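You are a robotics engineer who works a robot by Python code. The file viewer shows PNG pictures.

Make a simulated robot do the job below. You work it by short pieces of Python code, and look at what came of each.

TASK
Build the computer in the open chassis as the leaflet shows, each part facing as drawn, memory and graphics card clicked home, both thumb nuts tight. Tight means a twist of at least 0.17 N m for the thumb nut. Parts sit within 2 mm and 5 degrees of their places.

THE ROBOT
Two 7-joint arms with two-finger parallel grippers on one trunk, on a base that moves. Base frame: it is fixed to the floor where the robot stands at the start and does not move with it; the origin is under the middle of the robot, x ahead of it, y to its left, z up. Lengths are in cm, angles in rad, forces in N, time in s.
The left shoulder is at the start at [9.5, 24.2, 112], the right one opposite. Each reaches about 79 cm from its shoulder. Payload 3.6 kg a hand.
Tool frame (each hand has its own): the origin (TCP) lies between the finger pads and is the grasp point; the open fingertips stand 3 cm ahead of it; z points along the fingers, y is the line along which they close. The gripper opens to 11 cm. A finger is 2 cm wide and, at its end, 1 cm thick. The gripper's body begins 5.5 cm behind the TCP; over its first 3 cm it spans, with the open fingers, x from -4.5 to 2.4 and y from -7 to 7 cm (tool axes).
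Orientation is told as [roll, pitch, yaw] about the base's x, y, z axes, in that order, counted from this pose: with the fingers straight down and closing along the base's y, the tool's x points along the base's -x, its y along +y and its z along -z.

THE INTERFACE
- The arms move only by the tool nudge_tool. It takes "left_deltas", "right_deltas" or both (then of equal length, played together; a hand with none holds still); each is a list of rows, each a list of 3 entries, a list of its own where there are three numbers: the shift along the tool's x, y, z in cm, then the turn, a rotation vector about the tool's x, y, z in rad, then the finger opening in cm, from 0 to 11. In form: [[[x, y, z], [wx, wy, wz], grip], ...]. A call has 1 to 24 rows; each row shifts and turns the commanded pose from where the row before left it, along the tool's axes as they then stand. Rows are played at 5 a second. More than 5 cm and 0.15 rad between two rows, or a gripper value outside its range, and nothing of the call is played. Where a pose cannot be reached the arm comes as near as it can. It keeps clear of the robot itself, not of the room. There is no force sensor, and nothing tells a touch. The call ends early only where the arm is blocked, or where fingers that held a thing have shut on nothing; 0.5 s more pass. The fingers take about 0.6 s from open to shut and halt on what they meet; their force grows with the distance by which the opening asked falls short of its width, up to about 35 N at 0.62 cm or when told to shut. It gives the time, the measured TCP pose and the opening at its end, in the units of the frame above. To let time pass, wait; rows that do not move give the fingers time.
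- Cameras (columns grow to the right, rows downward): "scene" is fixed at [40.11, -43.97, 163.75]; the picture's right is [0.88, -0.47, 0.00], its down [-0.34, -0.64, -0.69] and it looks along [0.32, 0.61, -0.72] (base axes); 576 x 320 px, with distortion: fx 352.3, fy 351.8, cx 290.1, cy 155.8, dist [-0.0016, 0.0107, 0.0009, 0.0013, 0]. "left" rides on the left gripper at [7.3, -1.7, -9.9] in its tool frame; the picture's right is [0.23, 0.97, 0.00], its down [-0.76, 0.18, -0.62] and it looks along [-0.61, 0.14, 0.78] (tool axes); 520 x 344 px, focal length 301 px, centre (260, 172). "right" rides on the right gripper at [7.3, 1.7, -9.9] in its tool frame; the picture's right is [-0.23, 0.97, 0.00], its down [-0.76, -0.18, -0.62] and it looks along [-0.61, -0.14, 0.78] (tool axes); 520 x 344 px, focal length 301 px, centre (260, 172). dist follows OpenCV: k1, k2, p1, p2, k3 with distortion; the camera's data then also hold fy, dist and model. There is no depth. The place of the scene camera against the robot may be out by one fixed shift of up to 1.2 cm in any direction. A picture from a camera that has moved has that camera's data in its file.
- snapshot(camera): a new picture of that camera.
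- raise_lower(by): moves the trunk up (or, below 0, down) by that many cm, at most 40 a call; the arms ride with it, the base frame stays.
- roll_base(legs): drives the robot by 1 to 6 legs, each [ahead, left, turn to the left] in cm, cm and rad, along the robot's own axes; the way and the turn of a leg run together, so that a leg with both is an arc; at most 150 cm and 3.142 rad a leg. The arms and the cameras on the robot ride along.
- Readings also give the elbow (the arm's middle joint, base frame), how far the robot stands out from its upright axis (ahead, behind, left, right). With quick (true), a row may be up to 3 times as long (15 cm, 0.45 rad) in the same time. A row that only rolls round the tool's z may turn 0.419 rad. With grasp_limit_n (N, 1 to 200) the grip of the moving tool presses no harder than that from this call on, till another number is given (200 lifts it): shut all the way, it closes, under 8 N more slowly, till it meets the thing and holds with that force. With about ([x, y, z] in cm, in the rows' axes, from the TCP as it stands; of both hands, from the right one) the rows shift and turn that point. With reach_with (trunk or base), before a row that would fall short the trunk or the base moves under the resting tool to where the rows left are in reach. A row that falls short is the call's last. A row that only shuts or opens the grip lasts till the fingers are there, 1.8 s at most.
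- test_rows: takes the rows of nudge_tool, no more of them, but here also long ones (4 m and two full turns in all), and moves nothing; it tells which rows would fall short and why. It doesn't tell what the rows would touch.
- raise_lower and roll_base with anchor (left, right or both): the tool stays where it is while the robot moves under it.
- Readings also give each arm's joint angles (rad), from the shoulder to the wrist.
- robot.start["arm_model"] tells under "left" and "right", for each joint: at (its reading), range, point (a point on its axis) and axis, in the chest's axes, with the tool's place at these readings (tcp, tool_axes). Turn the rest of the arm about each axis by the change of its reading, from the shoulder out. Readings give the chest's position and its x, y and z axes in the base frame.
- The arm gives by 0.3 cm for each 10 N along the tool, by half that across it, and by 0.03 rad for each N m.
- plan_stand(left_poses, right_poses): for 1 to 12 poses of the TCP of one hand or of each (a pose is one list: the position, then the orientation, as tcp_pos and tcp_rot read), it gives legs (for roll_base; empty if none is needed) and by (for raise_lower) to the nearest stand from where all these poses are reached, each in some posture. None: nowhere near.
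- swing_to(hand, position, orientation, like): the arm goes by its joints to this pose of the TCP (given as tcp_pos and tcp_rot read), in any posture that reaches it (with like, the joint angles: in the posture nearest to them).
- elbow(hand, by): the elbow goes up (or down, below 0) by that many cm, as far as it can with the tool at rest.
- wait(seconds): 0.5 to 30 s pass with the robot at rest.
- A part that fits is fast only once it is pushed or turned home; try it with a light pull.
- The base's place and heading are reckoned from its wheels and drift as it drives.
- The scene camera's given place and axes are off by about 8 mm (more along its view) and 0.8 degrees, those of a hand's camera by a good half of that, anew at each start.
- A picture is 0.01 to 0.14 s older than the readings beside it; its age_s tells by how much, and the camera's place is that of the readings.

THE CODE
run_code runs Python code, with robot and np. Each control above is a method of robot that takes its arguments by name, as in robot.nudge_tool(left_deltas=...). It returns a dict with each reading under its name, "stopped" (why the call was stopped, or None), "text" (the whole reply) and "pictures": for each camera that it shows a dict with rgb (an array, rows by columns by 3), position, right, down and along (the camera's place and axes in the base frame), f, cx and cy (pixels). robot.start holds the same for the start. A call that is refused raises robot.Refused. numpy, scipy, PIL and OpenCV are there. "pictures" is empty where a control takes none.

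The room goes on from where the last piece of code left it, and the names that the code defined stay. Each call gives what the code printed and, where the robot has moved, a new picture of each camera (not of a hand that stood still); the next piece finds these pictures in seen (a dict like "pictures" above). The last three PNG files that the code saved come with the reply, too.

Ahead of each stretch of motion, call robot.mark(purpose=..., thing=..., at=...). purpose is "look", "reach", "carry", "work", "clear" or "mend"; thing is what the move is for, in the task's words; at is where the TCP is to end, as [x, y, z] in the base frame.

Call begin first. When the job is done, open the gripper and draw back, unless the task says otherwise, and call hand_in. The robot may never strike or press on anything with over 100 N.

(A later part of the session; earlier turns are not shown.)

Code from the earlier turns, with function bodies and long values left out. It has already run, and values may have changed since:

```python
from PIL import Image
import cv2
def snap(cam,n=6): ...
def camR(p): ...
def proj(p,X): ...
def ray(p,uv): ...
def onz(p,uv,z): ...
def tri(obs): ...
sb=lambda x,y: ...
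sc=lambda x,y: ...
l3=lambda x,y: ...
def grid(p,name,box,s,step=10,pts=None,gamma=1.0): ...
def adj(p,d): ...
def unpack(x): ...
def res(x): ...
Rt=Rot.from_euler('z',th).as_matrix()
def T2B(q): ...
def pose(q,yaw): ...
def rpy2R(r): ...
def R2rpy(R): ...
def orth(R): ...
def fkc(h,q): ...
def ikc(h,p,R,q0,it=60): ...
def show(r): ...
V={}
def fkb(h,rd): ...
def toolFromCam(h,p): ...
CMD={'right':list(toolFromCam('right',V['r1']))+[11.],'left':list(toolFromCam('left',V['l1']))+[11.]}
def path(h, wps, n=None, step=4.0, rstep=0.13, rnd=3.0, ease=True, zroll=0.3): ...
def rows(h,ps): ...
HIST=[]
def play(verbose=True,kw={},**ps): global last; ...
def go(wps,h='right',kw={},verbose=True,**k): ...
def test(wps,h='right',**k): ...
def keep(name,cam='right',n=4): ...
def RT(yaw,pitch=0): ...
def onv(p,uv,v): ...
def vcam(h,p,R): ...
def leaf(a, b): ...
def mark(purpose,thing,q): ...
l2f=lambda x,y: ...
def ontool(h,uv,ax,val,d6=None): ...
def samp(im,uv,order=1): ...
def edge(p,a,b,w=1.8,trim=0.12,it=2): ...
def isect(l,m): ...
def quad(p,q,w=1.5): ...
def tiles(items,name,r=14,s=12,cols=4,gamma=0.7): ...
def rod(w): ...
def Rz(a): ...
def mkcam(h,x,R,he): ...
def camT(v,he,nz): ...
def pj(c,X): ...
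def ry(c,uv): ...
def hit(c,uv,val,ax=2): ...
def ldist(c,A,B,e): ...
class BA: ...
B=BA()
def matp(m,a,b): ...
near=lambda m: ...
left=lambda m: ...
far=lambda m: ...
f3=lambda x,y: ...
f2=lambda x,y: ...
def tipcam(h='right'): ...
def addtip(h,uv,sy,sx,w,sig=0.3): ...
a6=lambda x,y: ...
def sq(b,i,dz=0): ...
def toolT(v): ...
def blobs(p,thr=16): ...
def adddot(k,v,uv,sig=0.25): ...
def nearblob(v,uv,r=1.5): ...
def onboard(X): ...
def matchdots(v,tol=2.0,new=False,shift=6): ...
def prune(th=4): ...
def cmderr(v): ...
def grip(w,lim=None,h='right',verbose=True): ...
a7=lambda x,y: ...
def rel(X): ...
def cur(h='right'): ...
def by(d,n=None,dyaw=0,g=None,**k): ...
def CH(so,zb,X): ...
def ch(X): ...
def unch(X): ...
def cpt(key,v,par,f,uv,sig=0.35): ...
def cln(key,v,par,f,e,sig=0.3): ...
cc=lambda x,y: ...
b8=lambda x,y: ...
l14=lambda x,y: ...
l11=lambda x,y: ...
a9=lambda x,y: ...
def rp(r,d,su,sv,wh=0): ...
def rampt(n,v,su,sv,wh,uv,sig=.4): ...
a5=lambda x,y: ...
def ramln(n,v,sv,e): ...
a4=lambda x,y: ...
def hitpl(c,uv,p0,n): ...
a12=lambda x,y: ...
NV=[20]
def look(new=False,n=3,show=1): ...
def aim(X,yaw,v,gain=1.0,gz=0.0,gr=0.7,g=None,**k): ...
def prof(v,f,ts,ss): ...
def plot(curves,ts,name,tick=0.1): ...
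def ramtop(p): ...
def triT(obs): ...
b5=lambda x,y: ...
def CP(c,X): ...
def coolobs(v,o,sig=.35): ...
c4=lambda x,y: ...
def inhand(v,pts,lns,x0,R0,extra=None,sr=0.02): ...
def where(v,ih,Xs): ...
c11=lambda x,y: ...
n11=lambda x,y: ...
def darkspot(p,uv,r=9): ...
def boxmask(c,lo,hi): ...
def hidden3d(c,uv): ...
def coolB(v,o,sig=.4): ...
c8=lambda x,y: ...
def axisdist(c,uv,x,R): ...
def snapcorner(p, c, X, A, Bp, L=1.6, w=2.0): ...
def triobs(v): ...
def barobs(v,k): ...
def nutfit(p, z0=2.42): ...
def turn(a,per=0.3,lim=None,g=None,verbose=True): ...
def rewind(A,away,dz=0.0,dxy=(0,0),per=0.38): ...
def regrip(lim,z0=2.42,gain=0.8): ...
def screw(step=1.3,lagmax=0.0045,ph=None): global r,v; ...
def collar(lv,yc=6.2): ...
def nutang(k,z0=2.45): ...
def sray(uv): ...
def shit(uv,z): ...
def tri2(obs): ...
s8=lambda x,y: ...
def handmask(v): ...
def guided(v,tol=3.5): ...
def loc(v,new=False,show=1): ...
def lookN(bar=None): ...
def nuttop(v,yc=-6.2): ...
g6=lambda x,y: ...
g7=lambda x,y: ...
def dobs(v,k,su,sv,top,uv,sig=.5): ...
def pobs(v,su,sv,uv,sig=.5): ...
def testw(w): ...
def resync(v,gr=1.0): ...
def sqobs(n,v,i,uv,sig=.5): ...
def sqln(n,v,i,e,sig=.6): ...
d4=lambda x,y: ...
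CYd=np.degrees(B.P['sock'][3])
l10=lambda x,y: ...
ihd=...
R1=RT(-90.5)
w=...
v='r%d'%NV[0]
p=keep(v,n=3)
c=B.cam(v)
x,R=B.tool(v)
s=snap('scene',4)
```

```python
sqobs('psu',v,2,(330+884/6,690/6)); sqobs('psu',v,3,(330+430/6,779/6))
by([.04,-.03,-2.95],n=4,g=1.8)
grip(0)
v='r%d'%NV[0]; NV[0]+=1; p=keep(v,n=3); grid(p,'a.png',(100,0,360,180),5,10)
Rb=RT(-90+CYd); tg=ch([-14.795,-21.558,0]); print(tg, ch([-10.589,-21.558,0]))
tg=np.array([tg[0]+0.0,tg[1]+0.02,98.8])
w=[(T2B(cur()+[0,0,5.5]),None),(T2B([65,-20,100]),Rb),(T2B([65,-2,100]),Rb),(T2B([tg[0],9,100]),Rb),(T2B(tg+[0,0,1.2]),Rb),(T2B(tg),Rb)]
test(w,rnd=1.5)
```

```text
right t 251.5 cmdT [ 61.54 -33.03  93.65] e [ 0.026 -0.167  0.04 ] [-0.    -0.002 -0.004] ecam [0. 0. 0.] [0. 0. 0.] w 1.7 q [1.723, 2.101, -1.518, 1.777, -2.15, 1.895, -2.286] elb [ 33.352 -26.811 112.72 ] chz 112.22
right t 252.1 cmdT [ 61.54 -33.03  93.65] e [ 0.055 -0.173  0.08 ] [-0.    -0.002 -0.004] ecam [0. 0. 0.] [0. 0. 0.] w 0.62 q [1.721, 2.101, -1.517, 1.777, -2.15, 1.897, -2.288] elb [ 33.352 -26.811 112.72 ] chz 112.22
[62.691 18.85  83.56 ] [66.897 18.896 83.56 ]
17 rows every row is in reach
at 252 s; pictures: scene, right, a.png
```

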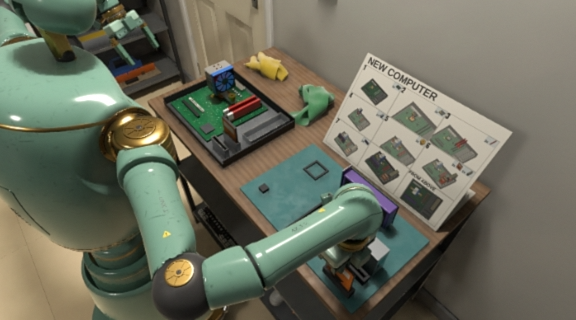

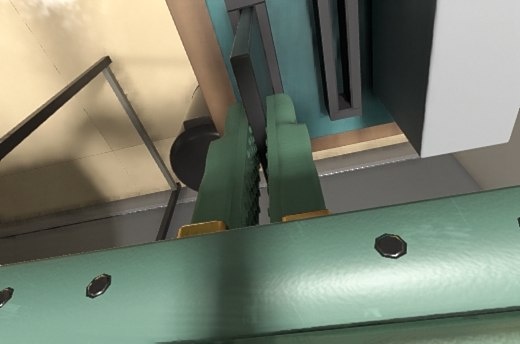

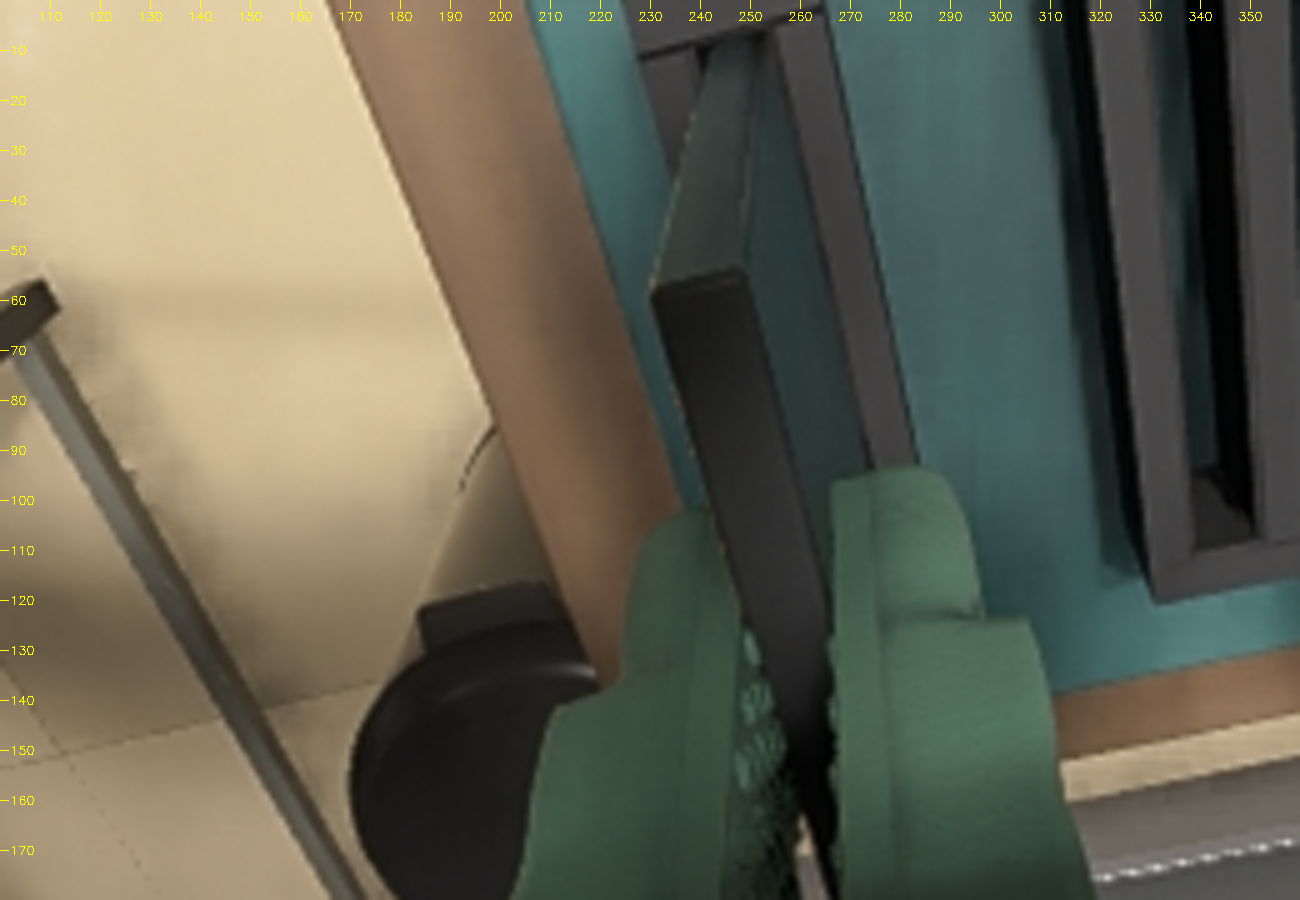

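```python
vg=v
mark('carry','drive 2',[tg[0],tg[1],93.5])
go(w,rnd=1.5)
v='r%d'%NV[0]; NV[0]+=1; p=keep(v,n=3); grid(p,'a.png',(180,0,440,160),5,10)
pl=keep('tmpl','left',3); grid(pl,'b.png',(105,130,205,220),10,10,gamma=.7)
```

```text
right t 256.1 cmdT [62.691 18.87  98.8  ] e [ 0.248 -0.198 -0.21 ] [0.002 0.003 0.002] ecam [0. 0. 0.] [0. 0. 0.] w 0.62 q [1.747, 0.709, -1.288, 2.388, -2.176, 2.204, -0.466] elb [ 69.321  -8.834 111.17 ] chz 112.13
at 256 s; pictures: scene, right, a.png, b.png
```

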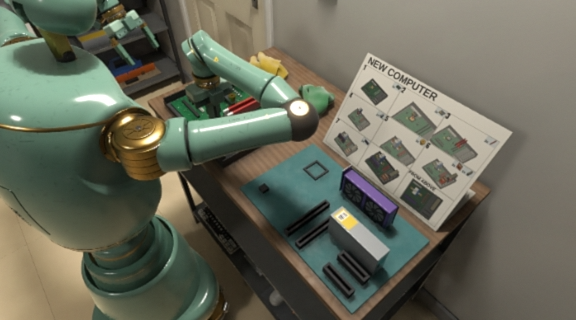

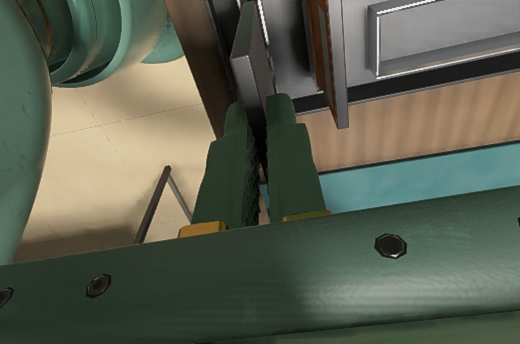

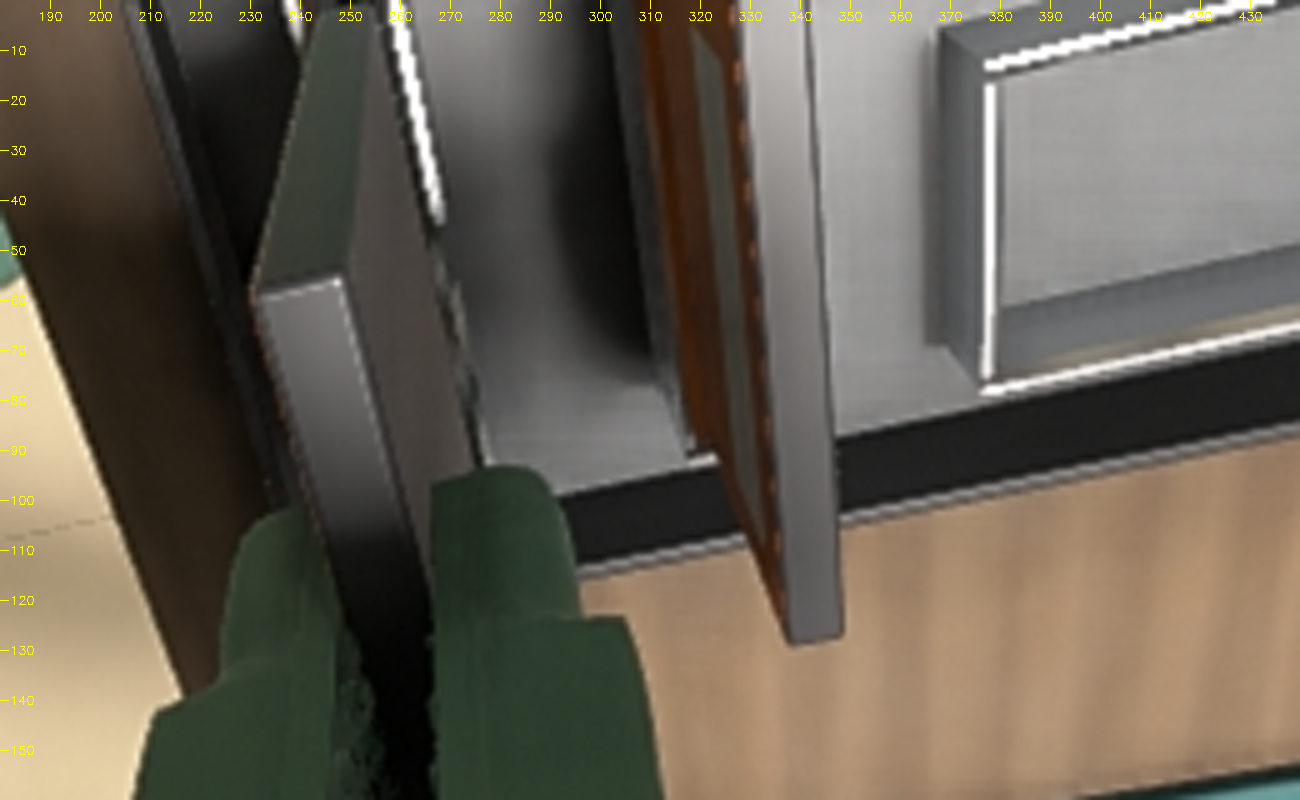

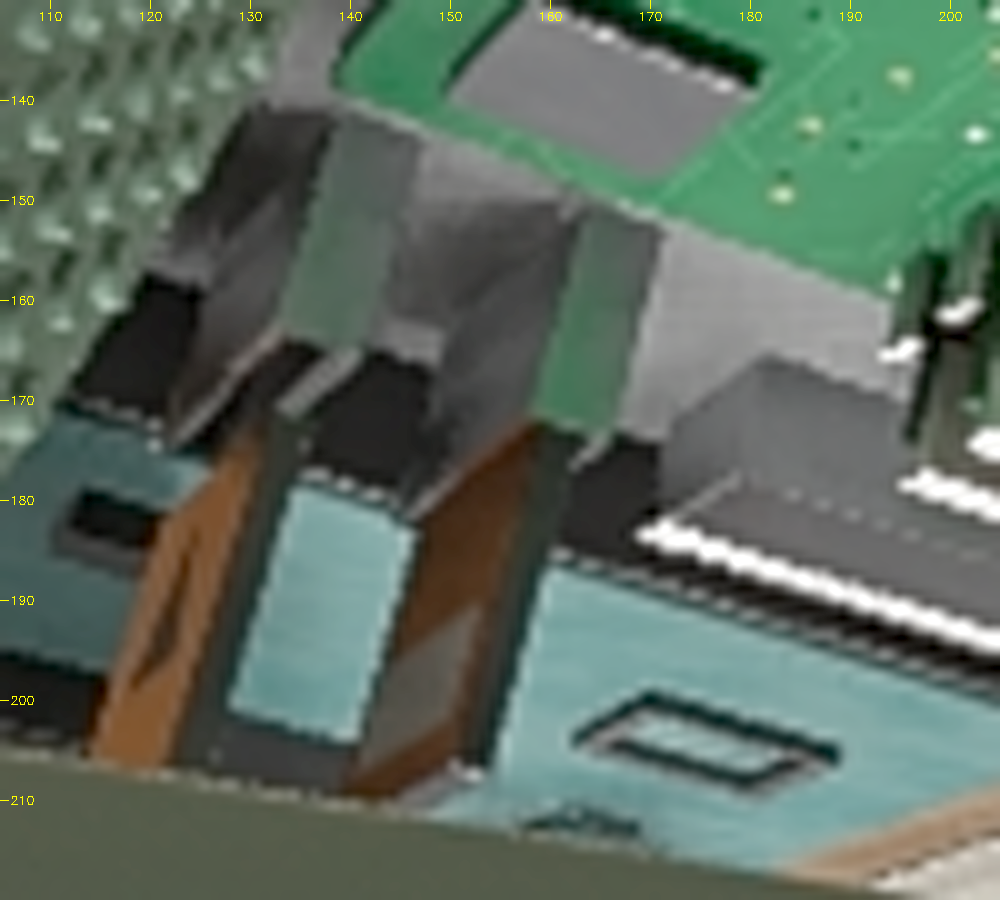

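```python
e5=lambda x,y:(180+x/5,y/5)
pobs(v,-1,1,e5(984,60)); pobs(v,-1,-1,e5(980,398)); dobs(v,0,-1,-1,1,e5(686,468))
B.fpt('d1c3',v,['sock','zb','dbay'],lambda so,zb,m:CH(so,zb,[m[0]-.335,m[2]-3.475,m[6]+9.97]),e5(788,646),1.2)
B.solve(show=0,it=4)
ihd2=(ihd[0]+[0.03,0,0],ihd[1])
print(where(v,ihd2,[[0,0,9.95],[0,0,0]]),cmderr(v),B.P['dbay'])
c=B.cam(v); m=B.P['dbay']
pts=[pj(c,ch([m[1]+su*m[3],m[2]+sv*m[4],m[5]])) for su in(-1,1) for sv in np.linspace(-1,1,9)]
grid(p,'a.png',(180,0,440,160),5,10,pts=pts)
lv=[k for k in V if k.startswith('l') and k[1:].isdigit()]; print(lv)
cl=B.cam(lv[-1]); x,R=B.tool(v)
pts=[pj(cl,x+R@(ihd2[0]+ihd2[1]@[sx*3.475,sy*.335,z])) for sx in(-1,1) for sy in(-1,1) for z in (9.95,8,6)]
grid(pl,'b.png',(105,130,205,220),10,10,gamma=.7,pts=pts)
```

```text
it 2 n 1035 m 3993 chi2 1140.0 []
[[-14.641 -21.604   4.297]
 [-14.636 -21.666  14.247]] (array([ 0.177, -0.199, -0.162]), array([0.001, 0.003, 0.002])) [-10.581 -14.788 -21.547   0.713   3.859   3.112  -0.851]
['l1', 'l2', 'l3', 'l4', 'l5', 'l6', 'l7', 'l8', 'l9', 'l10', 'l11', 'l12', 'l13', 'l14', 'l15', 'l16', 'l17', 'l18', 'l19']
at 256 s; pictures: a.png, b.png
```

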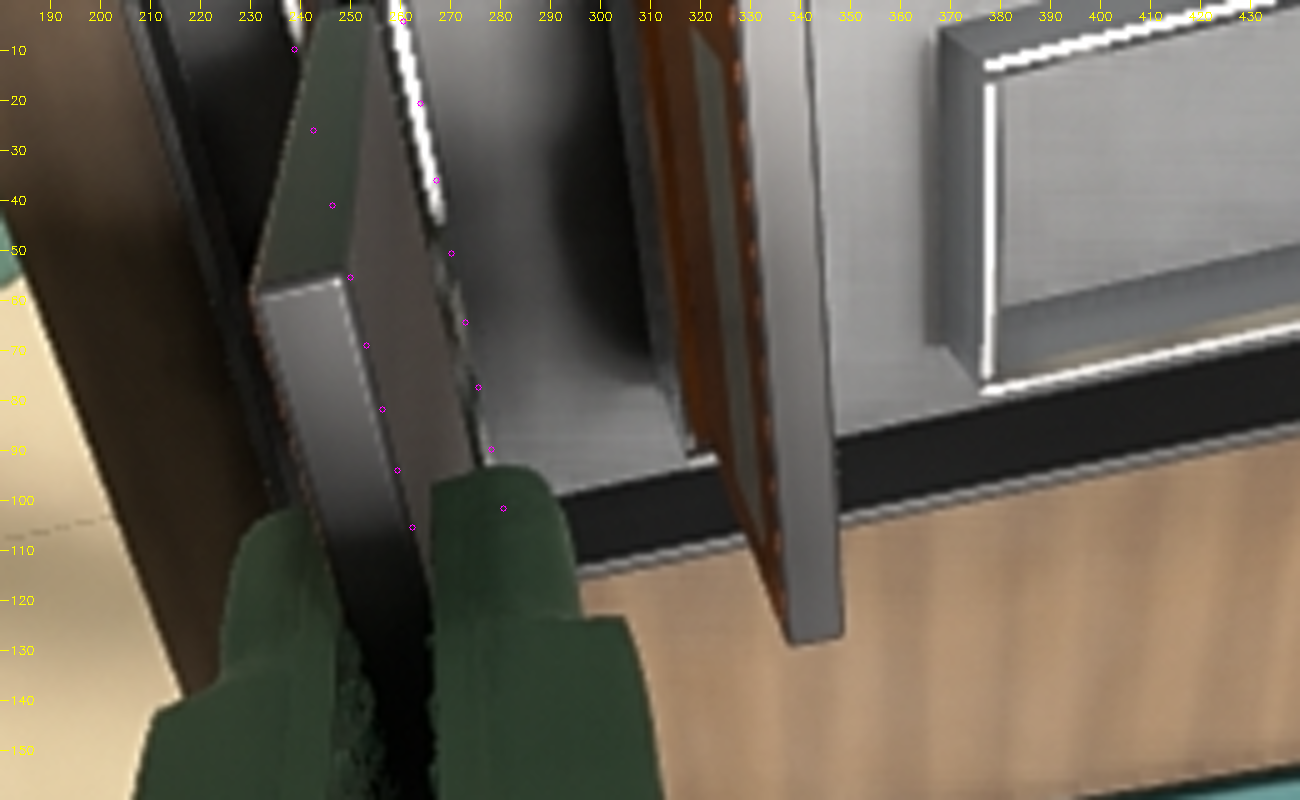

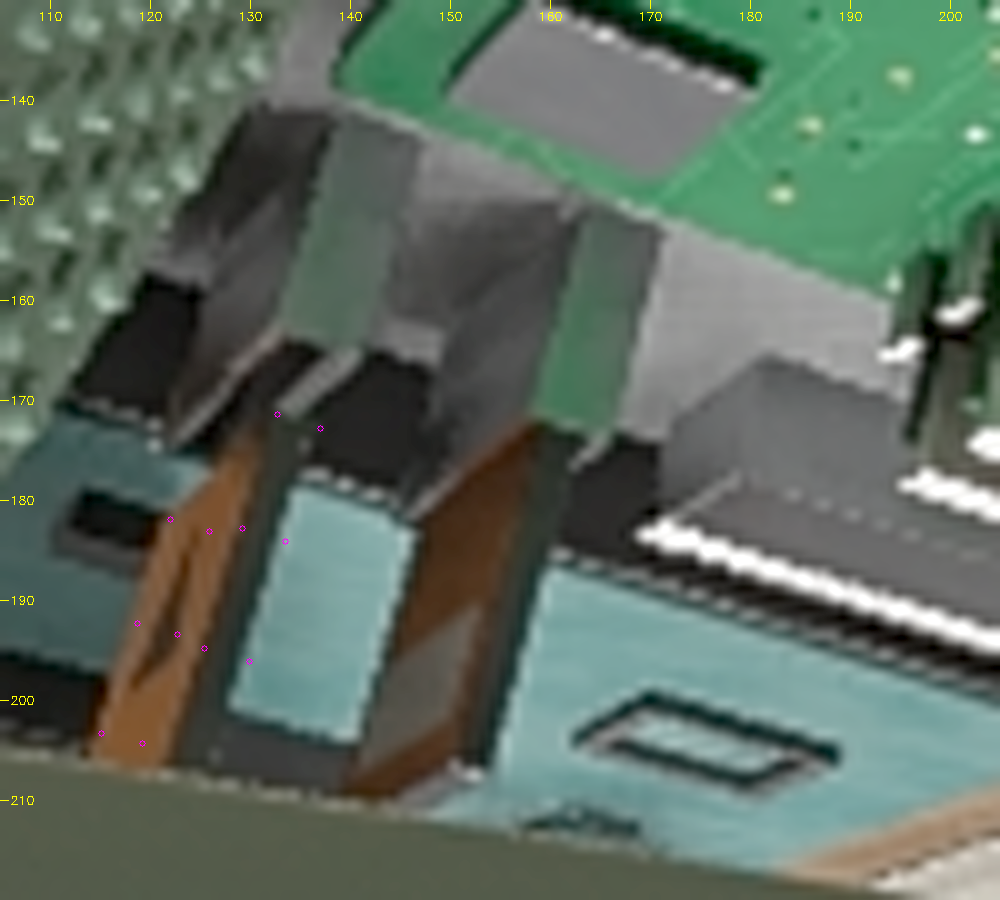

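```python
q=cur()
go([(T2B(q+[-.07,.04,-0.8]),None),(T2B(q+[-.07,.04,-2.4]),None)],n=5,rnd=0.3)
if (Rt.T@HIST[-1][2])[2]<0.33: by([0,0.02,93.05-cur()[2]],n=6)
v='r%d'%NV[0]; NV[0]+=1; p=keep(v,n=3); grid(p,'a.png',(180,0,440,190),5,10)
pl=keep('tmpl','left',3); grid(pl,'b.png',(105,130,205,220),10,10,gamma=.7)
```

```text
right t 257.4 cmdT [62.621 18.91  96.4  ] e [ 0.134 -0.089  0.01 ] [0.007 0.002 0.003] ecam [0. 0. 0.] [0. 0. 0.] w 0.62 q [1.696, 0.717, -1.326, 2.409, -2.229, 2.159, -0.442] elb [ 69.01   -9.108 110.05 ] chz 112.13
right t 259.0 cmdT [62.621 18.93  93.05 ] e [ 0.052 -0.01   0.41 ] [-0.     0.002  0.004] ecam [0. 0. 0.] [0. 0. 0.] w 0.62 q [1.642, 0.721, -1.391, 2.414, -2.302, 2.112, -0.421] elb [ 68.957  -9.117 108.44 ] chz 112.14
at 259 s; pictures: scene, right, a.png, b.png
```

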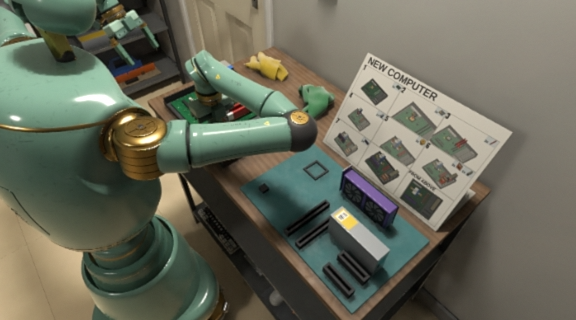

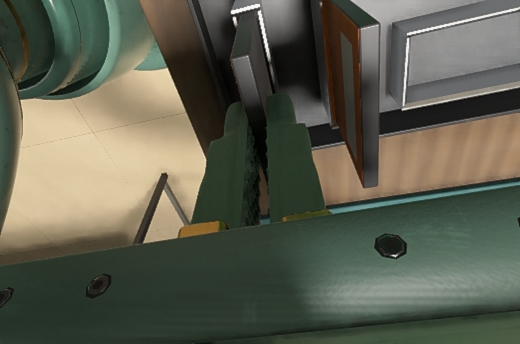

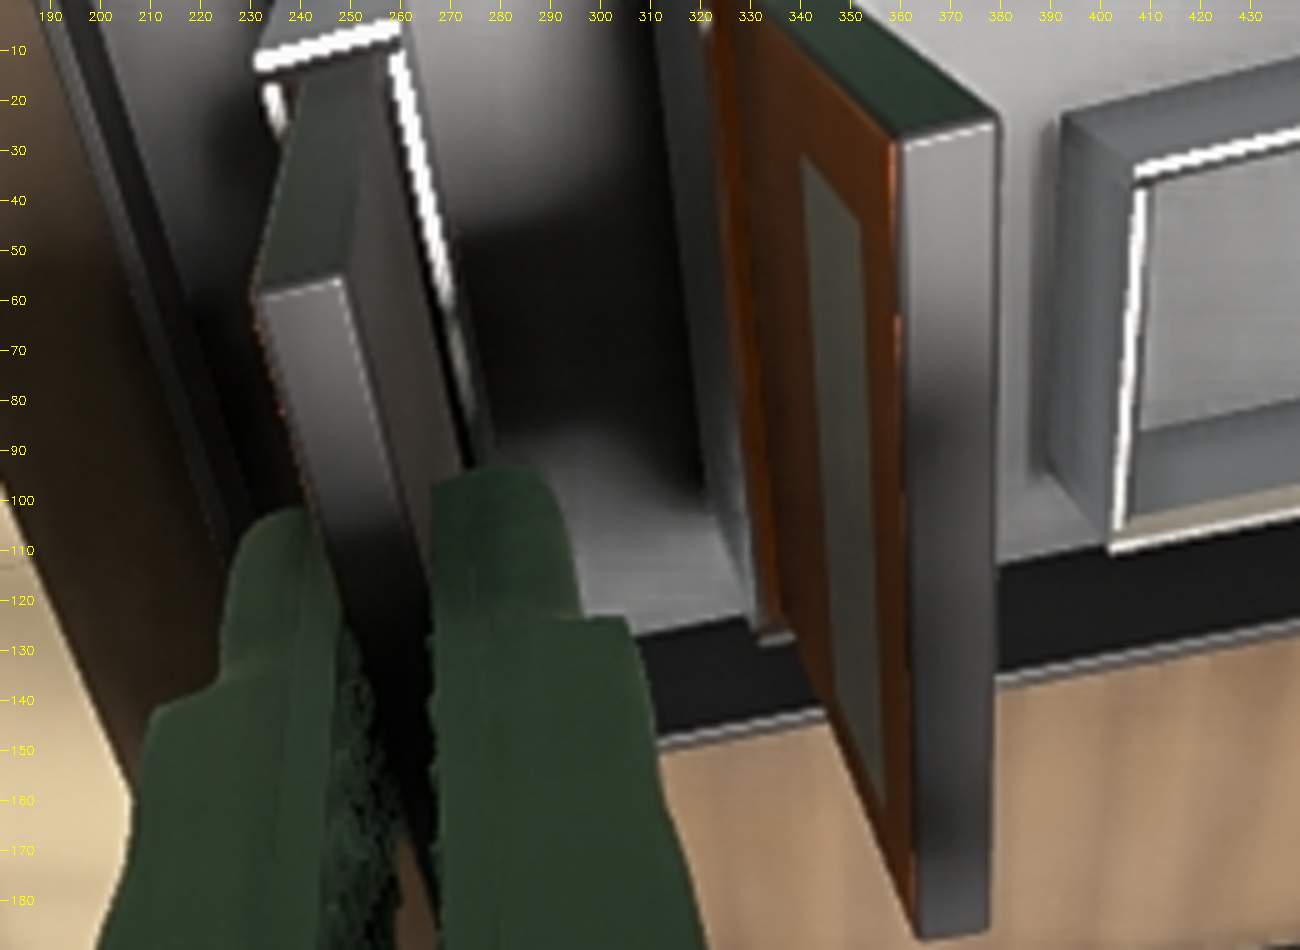

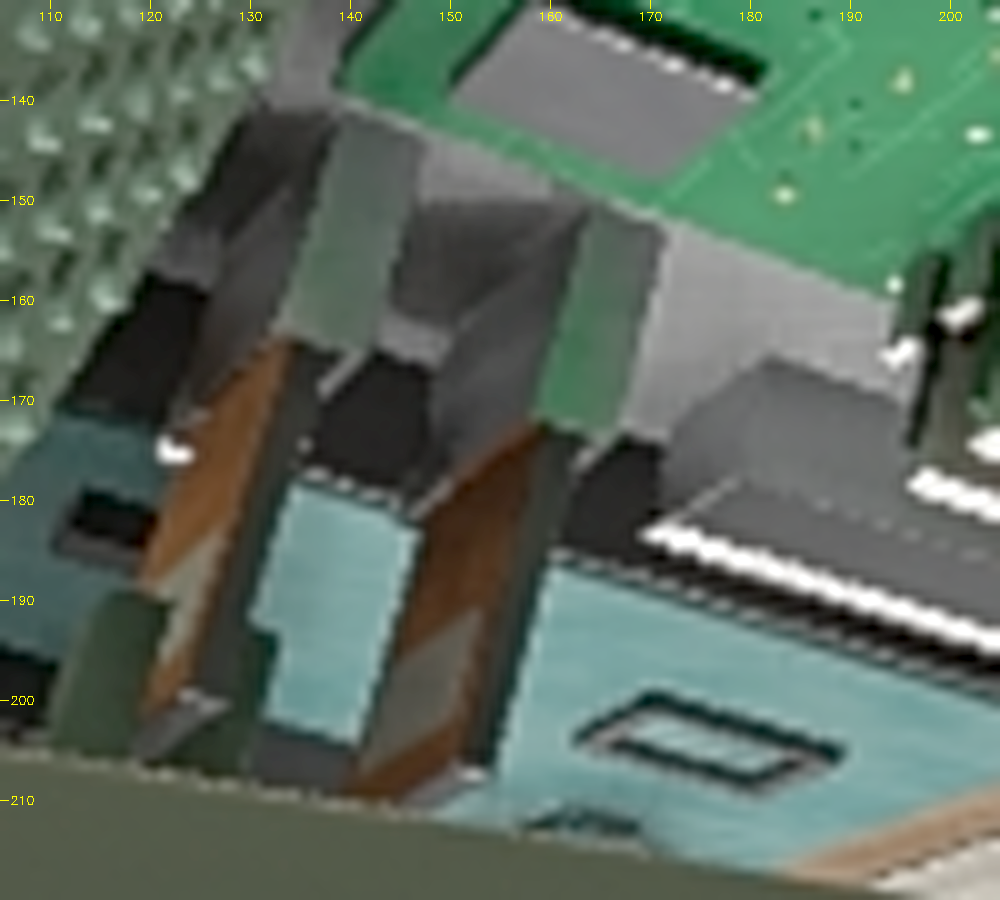

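```python
ks=[k for k in V if k[0] in 'rl' and k[1:].isdigit()]
print(ks)
sel=[k for k in ks if k[0]=='r' and int(k[1:])<=12]+['l1','l2','r35','r70','r71','r73','r85']
ims=[]
for k in sel:
    im=cv2.resize(np.array(V[k]['rgb']),(312,206)); cv2.putText(im,k,(5,20),0,.7,(255,255,0),2); ims.append(im)
while len(ims)%4: ims.append(ims[0]*0)
Image.fromarray(np.vstack([np.hstack(ims[i:i+4]) for i in range(0,len(ims),4)])).save('a.png')
s=snap('scene',6); grid(s,'b.png',(318,45,518,235),6,0)
```

```text
['r1', 'l1', 'r2', 'l2', 'r3', 'r4', 'r5', 'r6', 'l3', 'r7', 'r8', 'r9', 'r10', 'r11', 'r12', 'r13', 'l4', 'r14', 'r15', 'l5', 'r16', 'r17', 'r18', 'r19', 'l6', 'r20', 'r21', 'l7', 'r22', 'r23', 'r24', 'r25', 'r26', 'r27', 'r28', 'r29', 'l8', 'r30', 'r31', 'r32', 'r33', 'r34', 'r35', 'r36', 'r37', 'r38', 'l9', 'r39', 'l10', 'r40', 'r41', 'l11', 'r42', 'r43', 'r44', 'l12', 'r45', 'l13', 'r46', 'l14', 'r47', 'r48', 'r49', 'r50', 'r51', 'r52', 'r53', 'r54', 'r55', 'r56', 'r57', 'r58', 'r59', 'l15', 'r60', 'l16', 'r61', 'r62', 'r63', 'l17', 'r64', 'r65', 'r66', 'r67', 'r68', 'r69', 'r70', 'l18', 'r71', 'r72', 'r73', 'r74', 'r75', 'r76', 'r77', 'r78', 'r79', 'r80', 'r81', 'r82', 'r83', 'r84', 'r85', 'r86', 'r87', 'r88', 'l19', 'r89', 'r90', 'r91', 'r92', 'r93', 'r94']
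at 259 s; pictures: a.png, b.png
```

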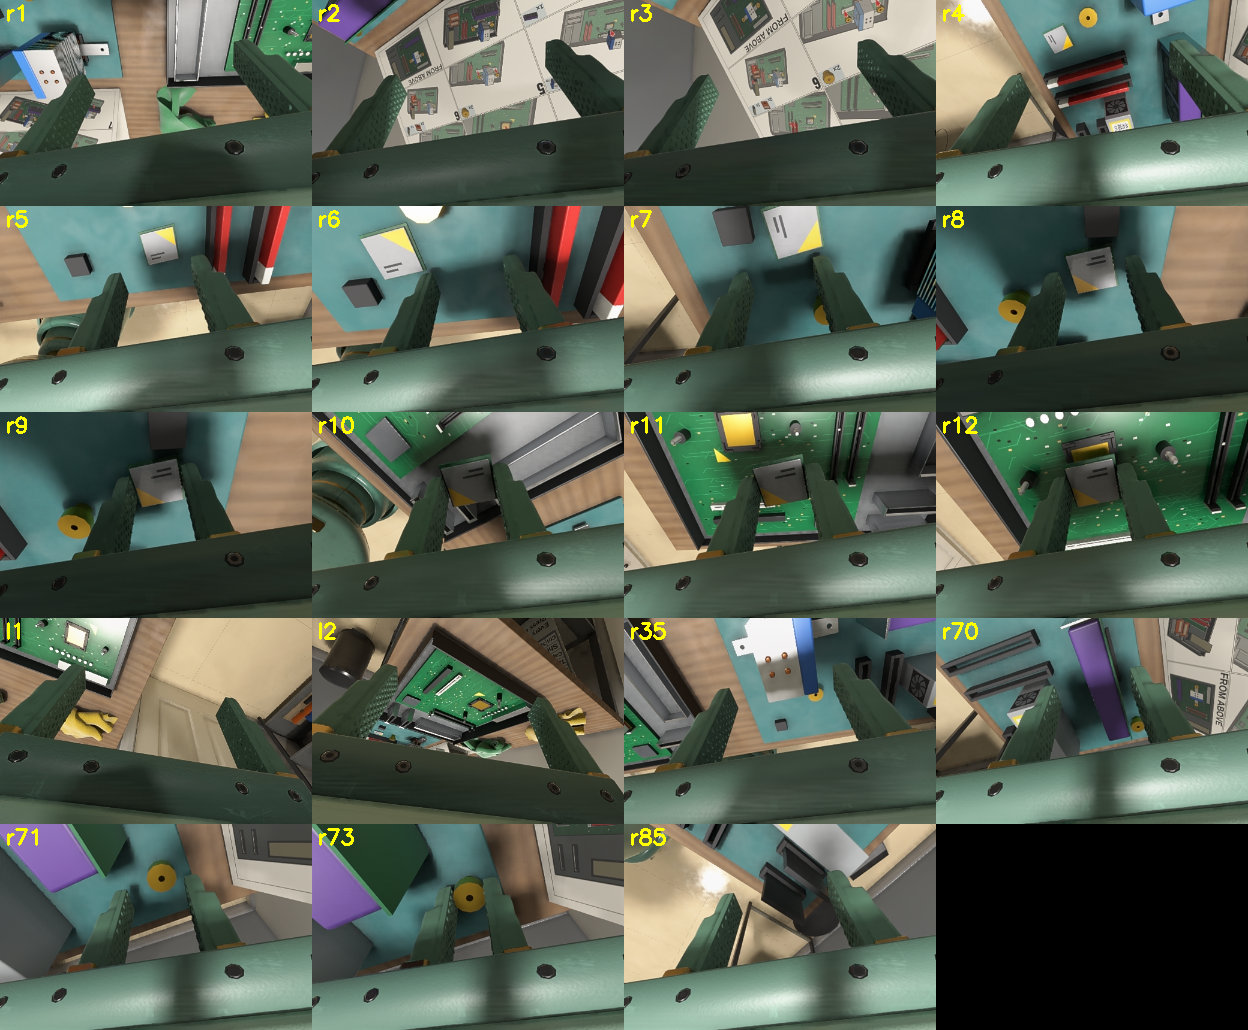

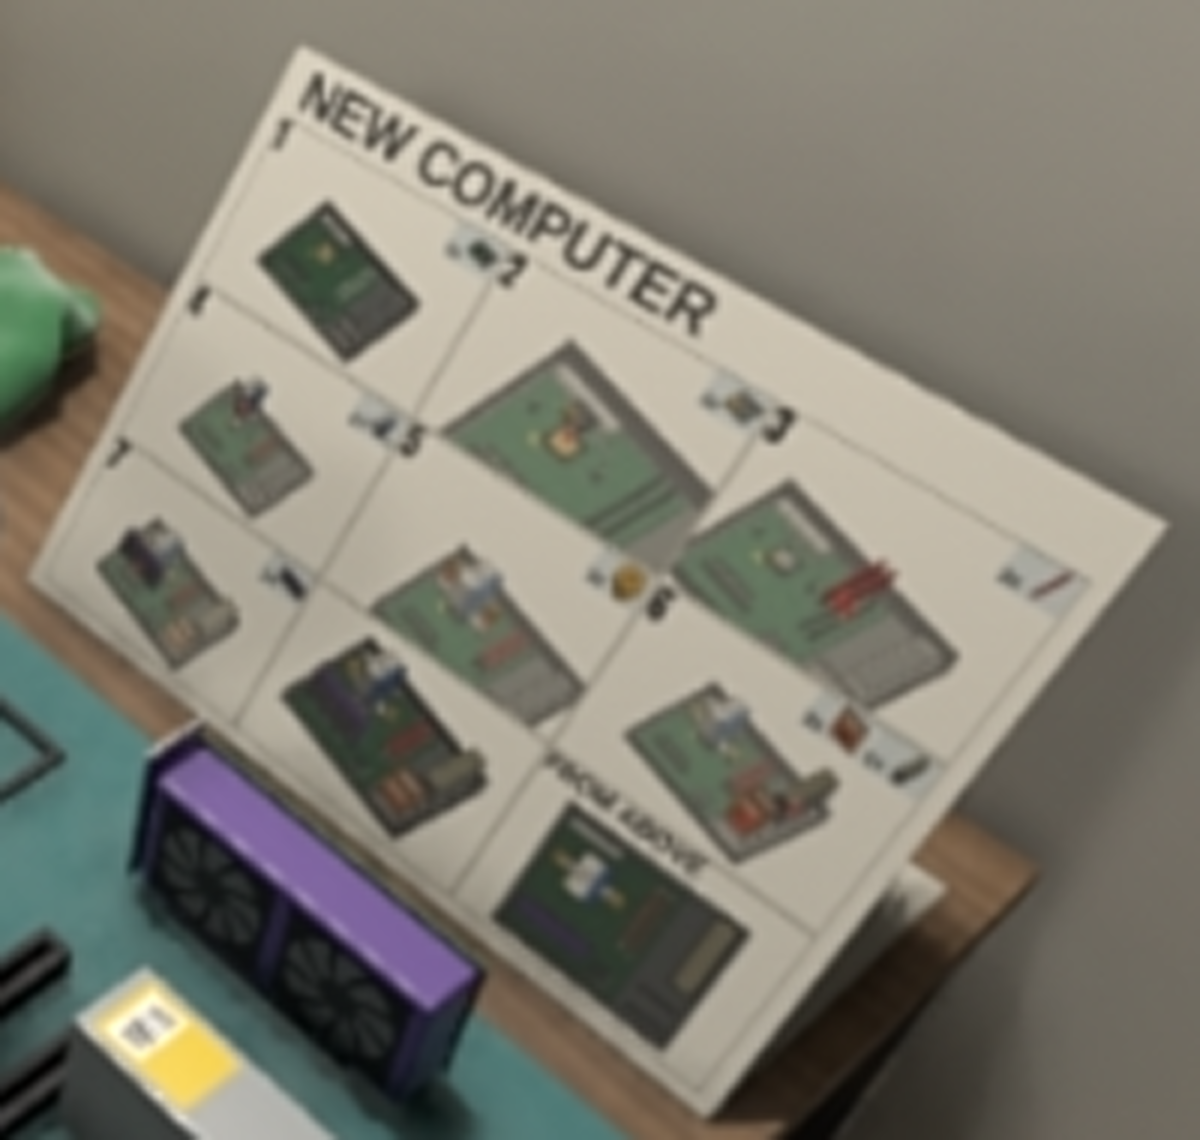

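```python
def rotview(k,cen,ang,s,size=(1000,800),gamma=.8):
    im=np.array(V[k]['rgb']); M=cv2.getRotationMatrix2D(cen,ang,s); M[:,2]+=np.array(size)/2-cen
    o=cv2.warpAffine(im,M,size,flags=cv2.INTER_CUBIC); return (255*(o/255.)**gamma).astype(np.uint8)
Image.fromarray(rotview('r3',(240,130),160,8,(1100,1000))).save('a.png')
Image.fromarray(rotview('r2',(240,70),165,6,(1400,900),.6)).save('b.png')
Image.fromarray(rotview('r70',(440,100),90,6,(1300,900),.6)).save('c.png')
```

```text
at 259 s; pictures: a.png, b.png, c.png
```

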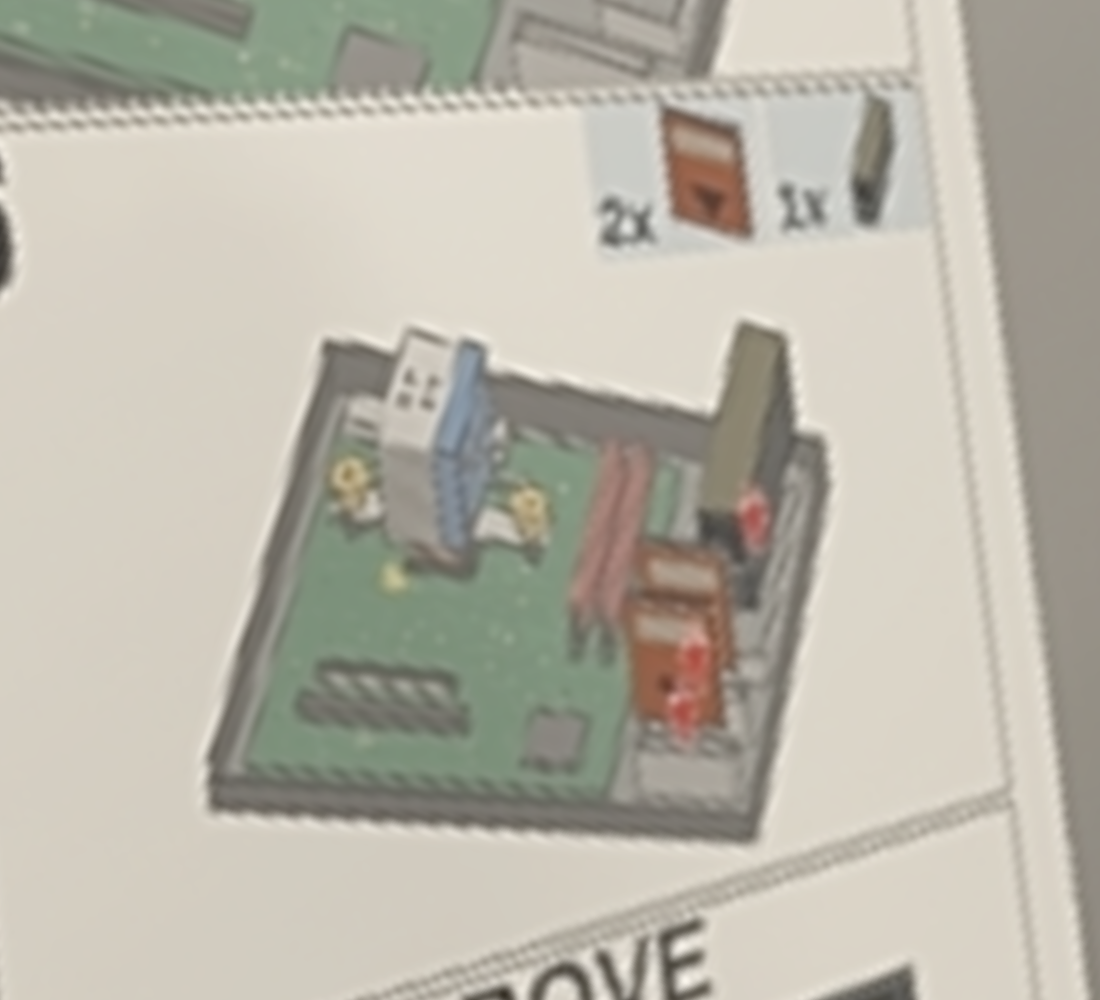

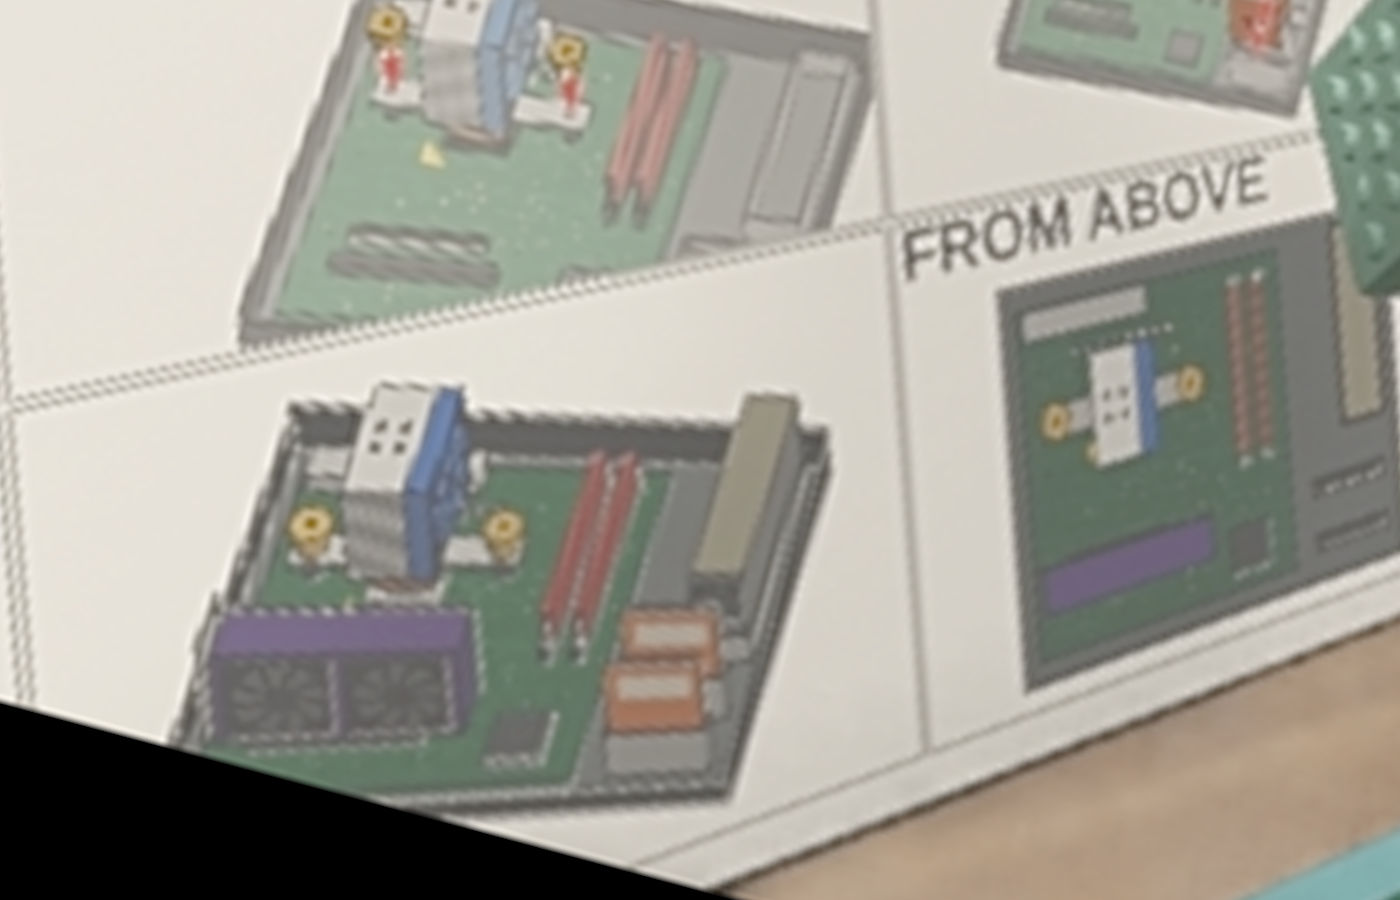

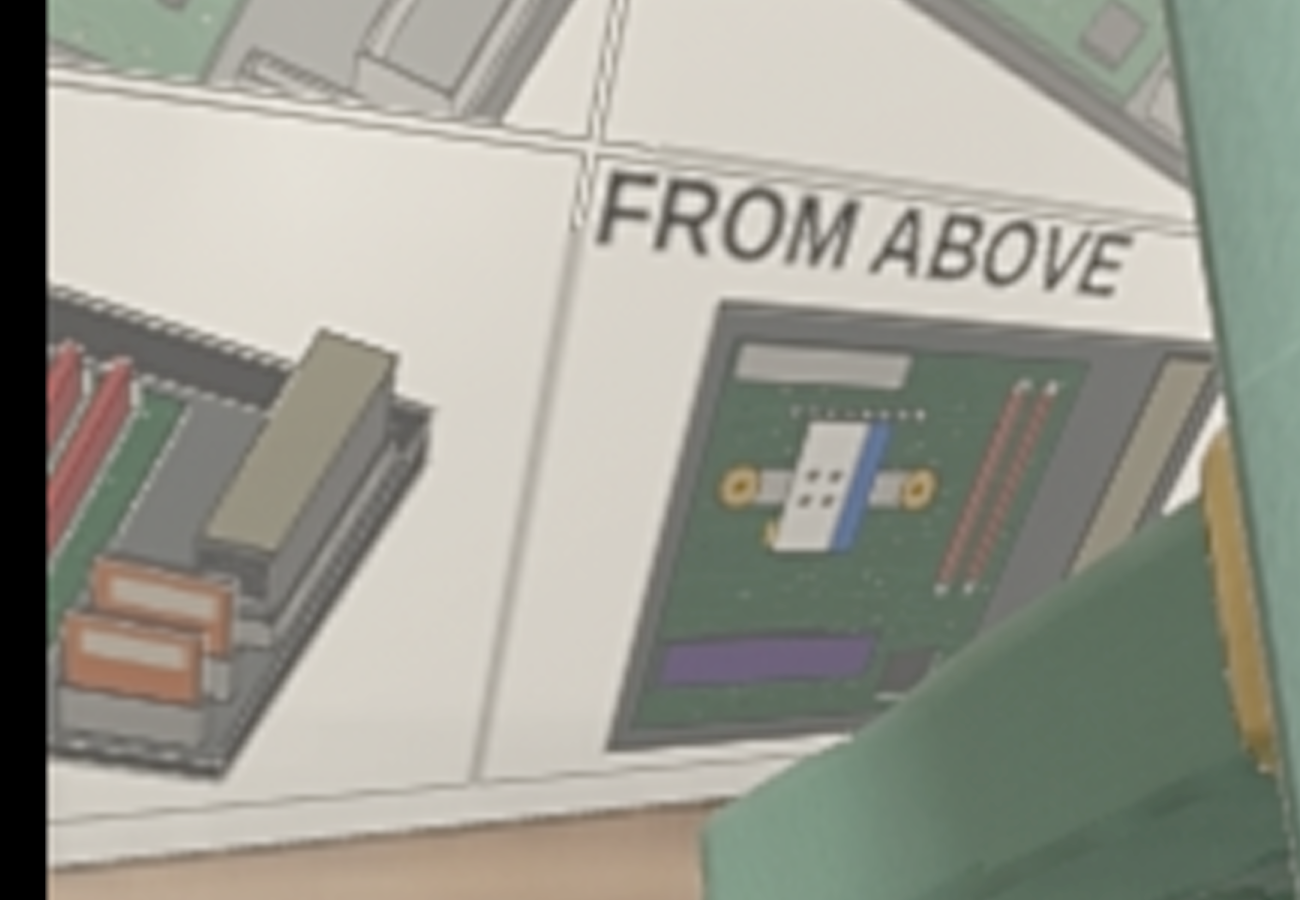

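```python
ps=B.P['psu']; print(ps)
Rp=RT(-90+np.degrees(ps[3]))
mark('clear','drive 2',cur()+[0,0,5])
play(right=[(T2B(cur()+[0,0,0.3]),CMD['right'][1],2.0)])
mark('reach','power supply',[ps[0],ps[1],90.6])
w=[(T2B(cur()+[0,0,5.2]),None,2.0),(T2B([64.5,10,99.6]),None,3),(T2B([70,-18,99.5]),Rp,6.4),(T2B([ps[0],ps[1]+.1,99.0]),Rp,6.5),(T2B([ps[0],ps[1]+.1,95.5]),Rp,6.5)]
go(w,rnd=2.0)
v='r%d'%NV[0]; NV[0]+=1; p=keep(v,n=3); grid(p,'a.png',(0,0,520,260),3,20)
```

```text
[ 70.657 -29.655  90.818  -0.002   4.014  14.933]
right t 259.8 cmdT [62.621 18.93  93.35 ] e [ 0.018 -0.177 -0.07 ] [-0.     0.004  0.004] ecam [0. 0. 0.] [0. 0. 0.] w 2.0 q [1.639, 0.721, -1.395, 2.416, -2.306, 2.108, -0.417] elb [ 68.734  -9.562 108.52 ] chz 112.04
right t 263.7 cmdT [ 70.657 -29.555  95.5  ] e [ 0.106 -0.371  0.08 ] [ 0.002  0.001 -0.002] ecam [0. 0. 0.] [0. 0. 0.] w 6.6 q [1.646, 1.822, -1.384, 1.634, -2.185, 1.983, -2.197] elb [ 41.916 -27.554 112.77 ] chz 112.29
at 264 s; pictures: scene, right, a.png
```

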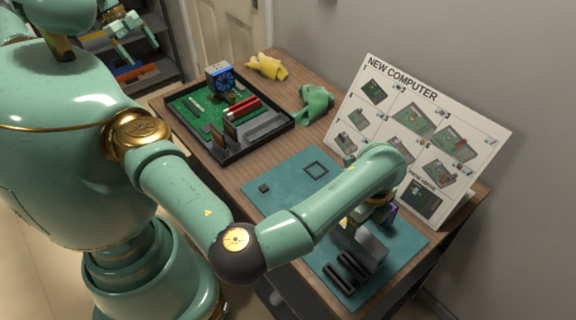

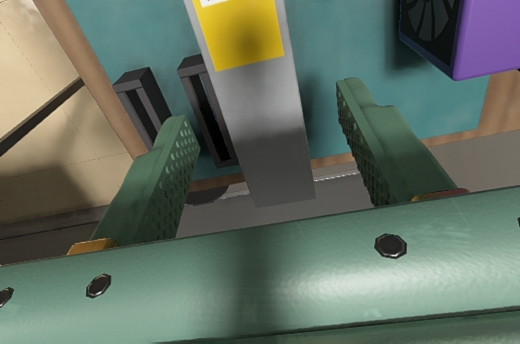

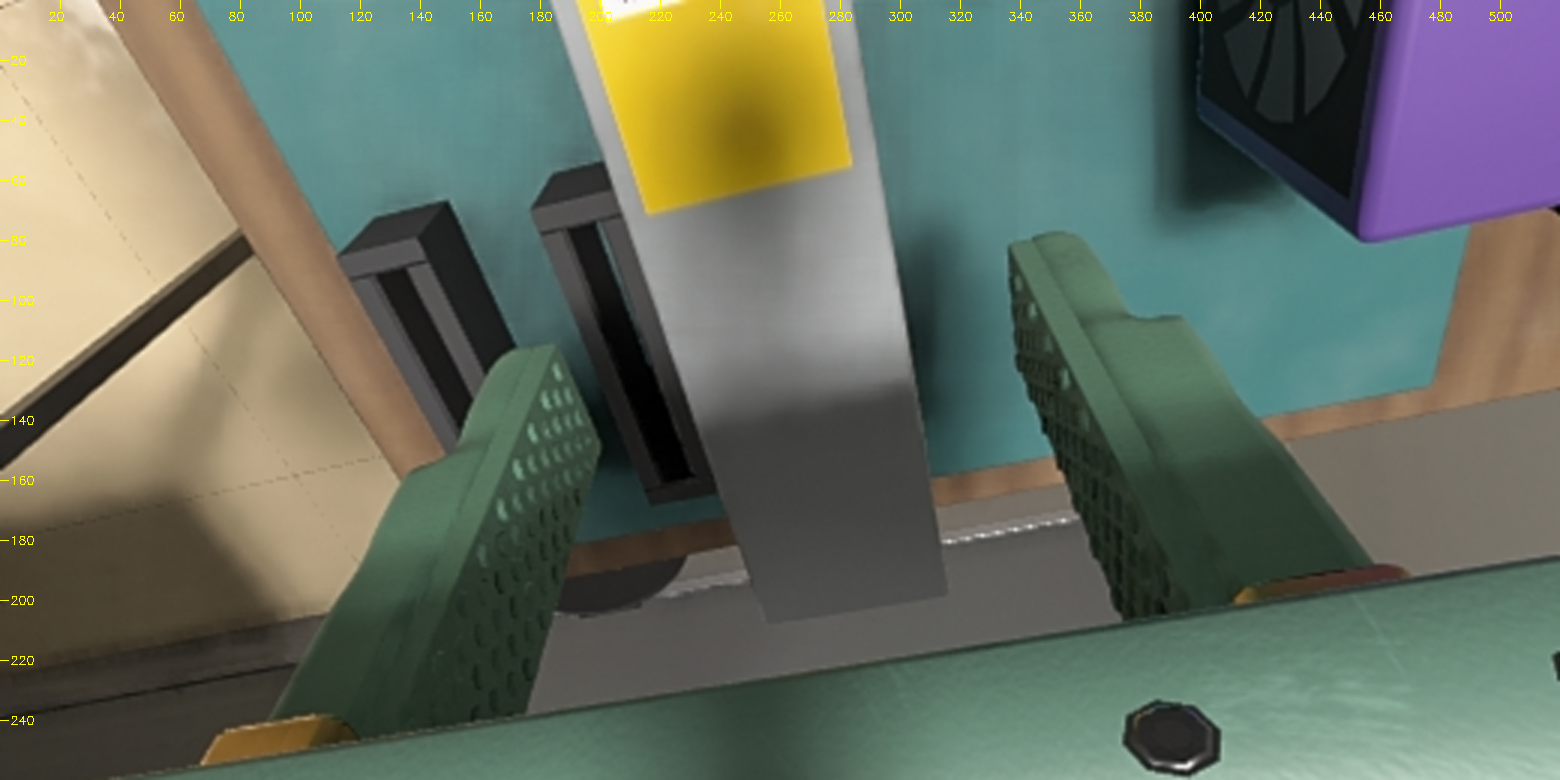

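```python
eL=edge(p,l3(555,10),l3(766,622)); eR=edge(p,l3(857,10),l3(947,595)); eF=edge(p,l3(766,623),l3(947,595))
sqln('psu',v,3,eL,.4); sqln('psu',v,1,eR,.4); sqln('psu',v,2,eF,.4)
B.solve(show=0,it=4); ps=B.P['psu']; c=B.cam(v)
x,R=B.tool(v); print(x,np.degrees(R2rpy(R)),ps,cmderr(v))
a=edge(p,l3(580,10),l3(647,214)); b=edge(p,l3(647,214),l3(853,165)); d=edge(p,l3(853,165),l3(824,10))
LAB=[Rz(ps[3]).T@(hit(c,uv,ps[2])-ps[:3]) for uv in (isect(a,b),isect(b,d))]; print(LAB)
print([Rz(ps[3]).T@(hit(c,uv,ps[2])-ps[:3]) for uv in (isect(eL,eF),isect(eR,eF),eL[0],eR[0])])
vp0=v
```

```text
it 3 n 1041 m 4005 chi2 1152.0 []
[ 70.806 -29.878  95.488] [ -0.004   0.122 -90.189] [ 70.65  -29.644  90.857  -0.005   4.024  14.936] (array([ 0.149, -0.323, -0.012]), array([ 0.002,  0.   , -0.001]))
[array([-1.662,  1.753,  0.   ]), array([1.611, 1.763, 0.   ])]
[array([-2.007, -7.477,  0.   ]), array([ 1.976, -7.477,  0.   ]), array([-2.029,  4.742,  0.   ]), array([2.032, 3.81 , 0.   ])]
at 264 s; pictures: none, as the robot has not moved
```

```python
by([-.10,.15,-5.0],n=5,g=5.4)
v='r%d'%NV[0]; NV[0]+=1; p=keep(v,n=3); grid(p,'a.png',(0,0,520,260),3,20)
```

```text
right t 264.9 cmdT [ 70.557 -29.405  90.5  ] e [ 0.14  -0.293 -0.07 ] [ 0.     0.003 -0.002] ecam [0. 0. 0.] [0. 0. 0.] w 5.49 q [1.695, 1.826, -1.576, 1.653, -2.108, 1.78, -2.089] elb [ 41.665 -27.585 111.98 ] chz 112.18
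at 265 s; pictures: scene, right, a.png
```

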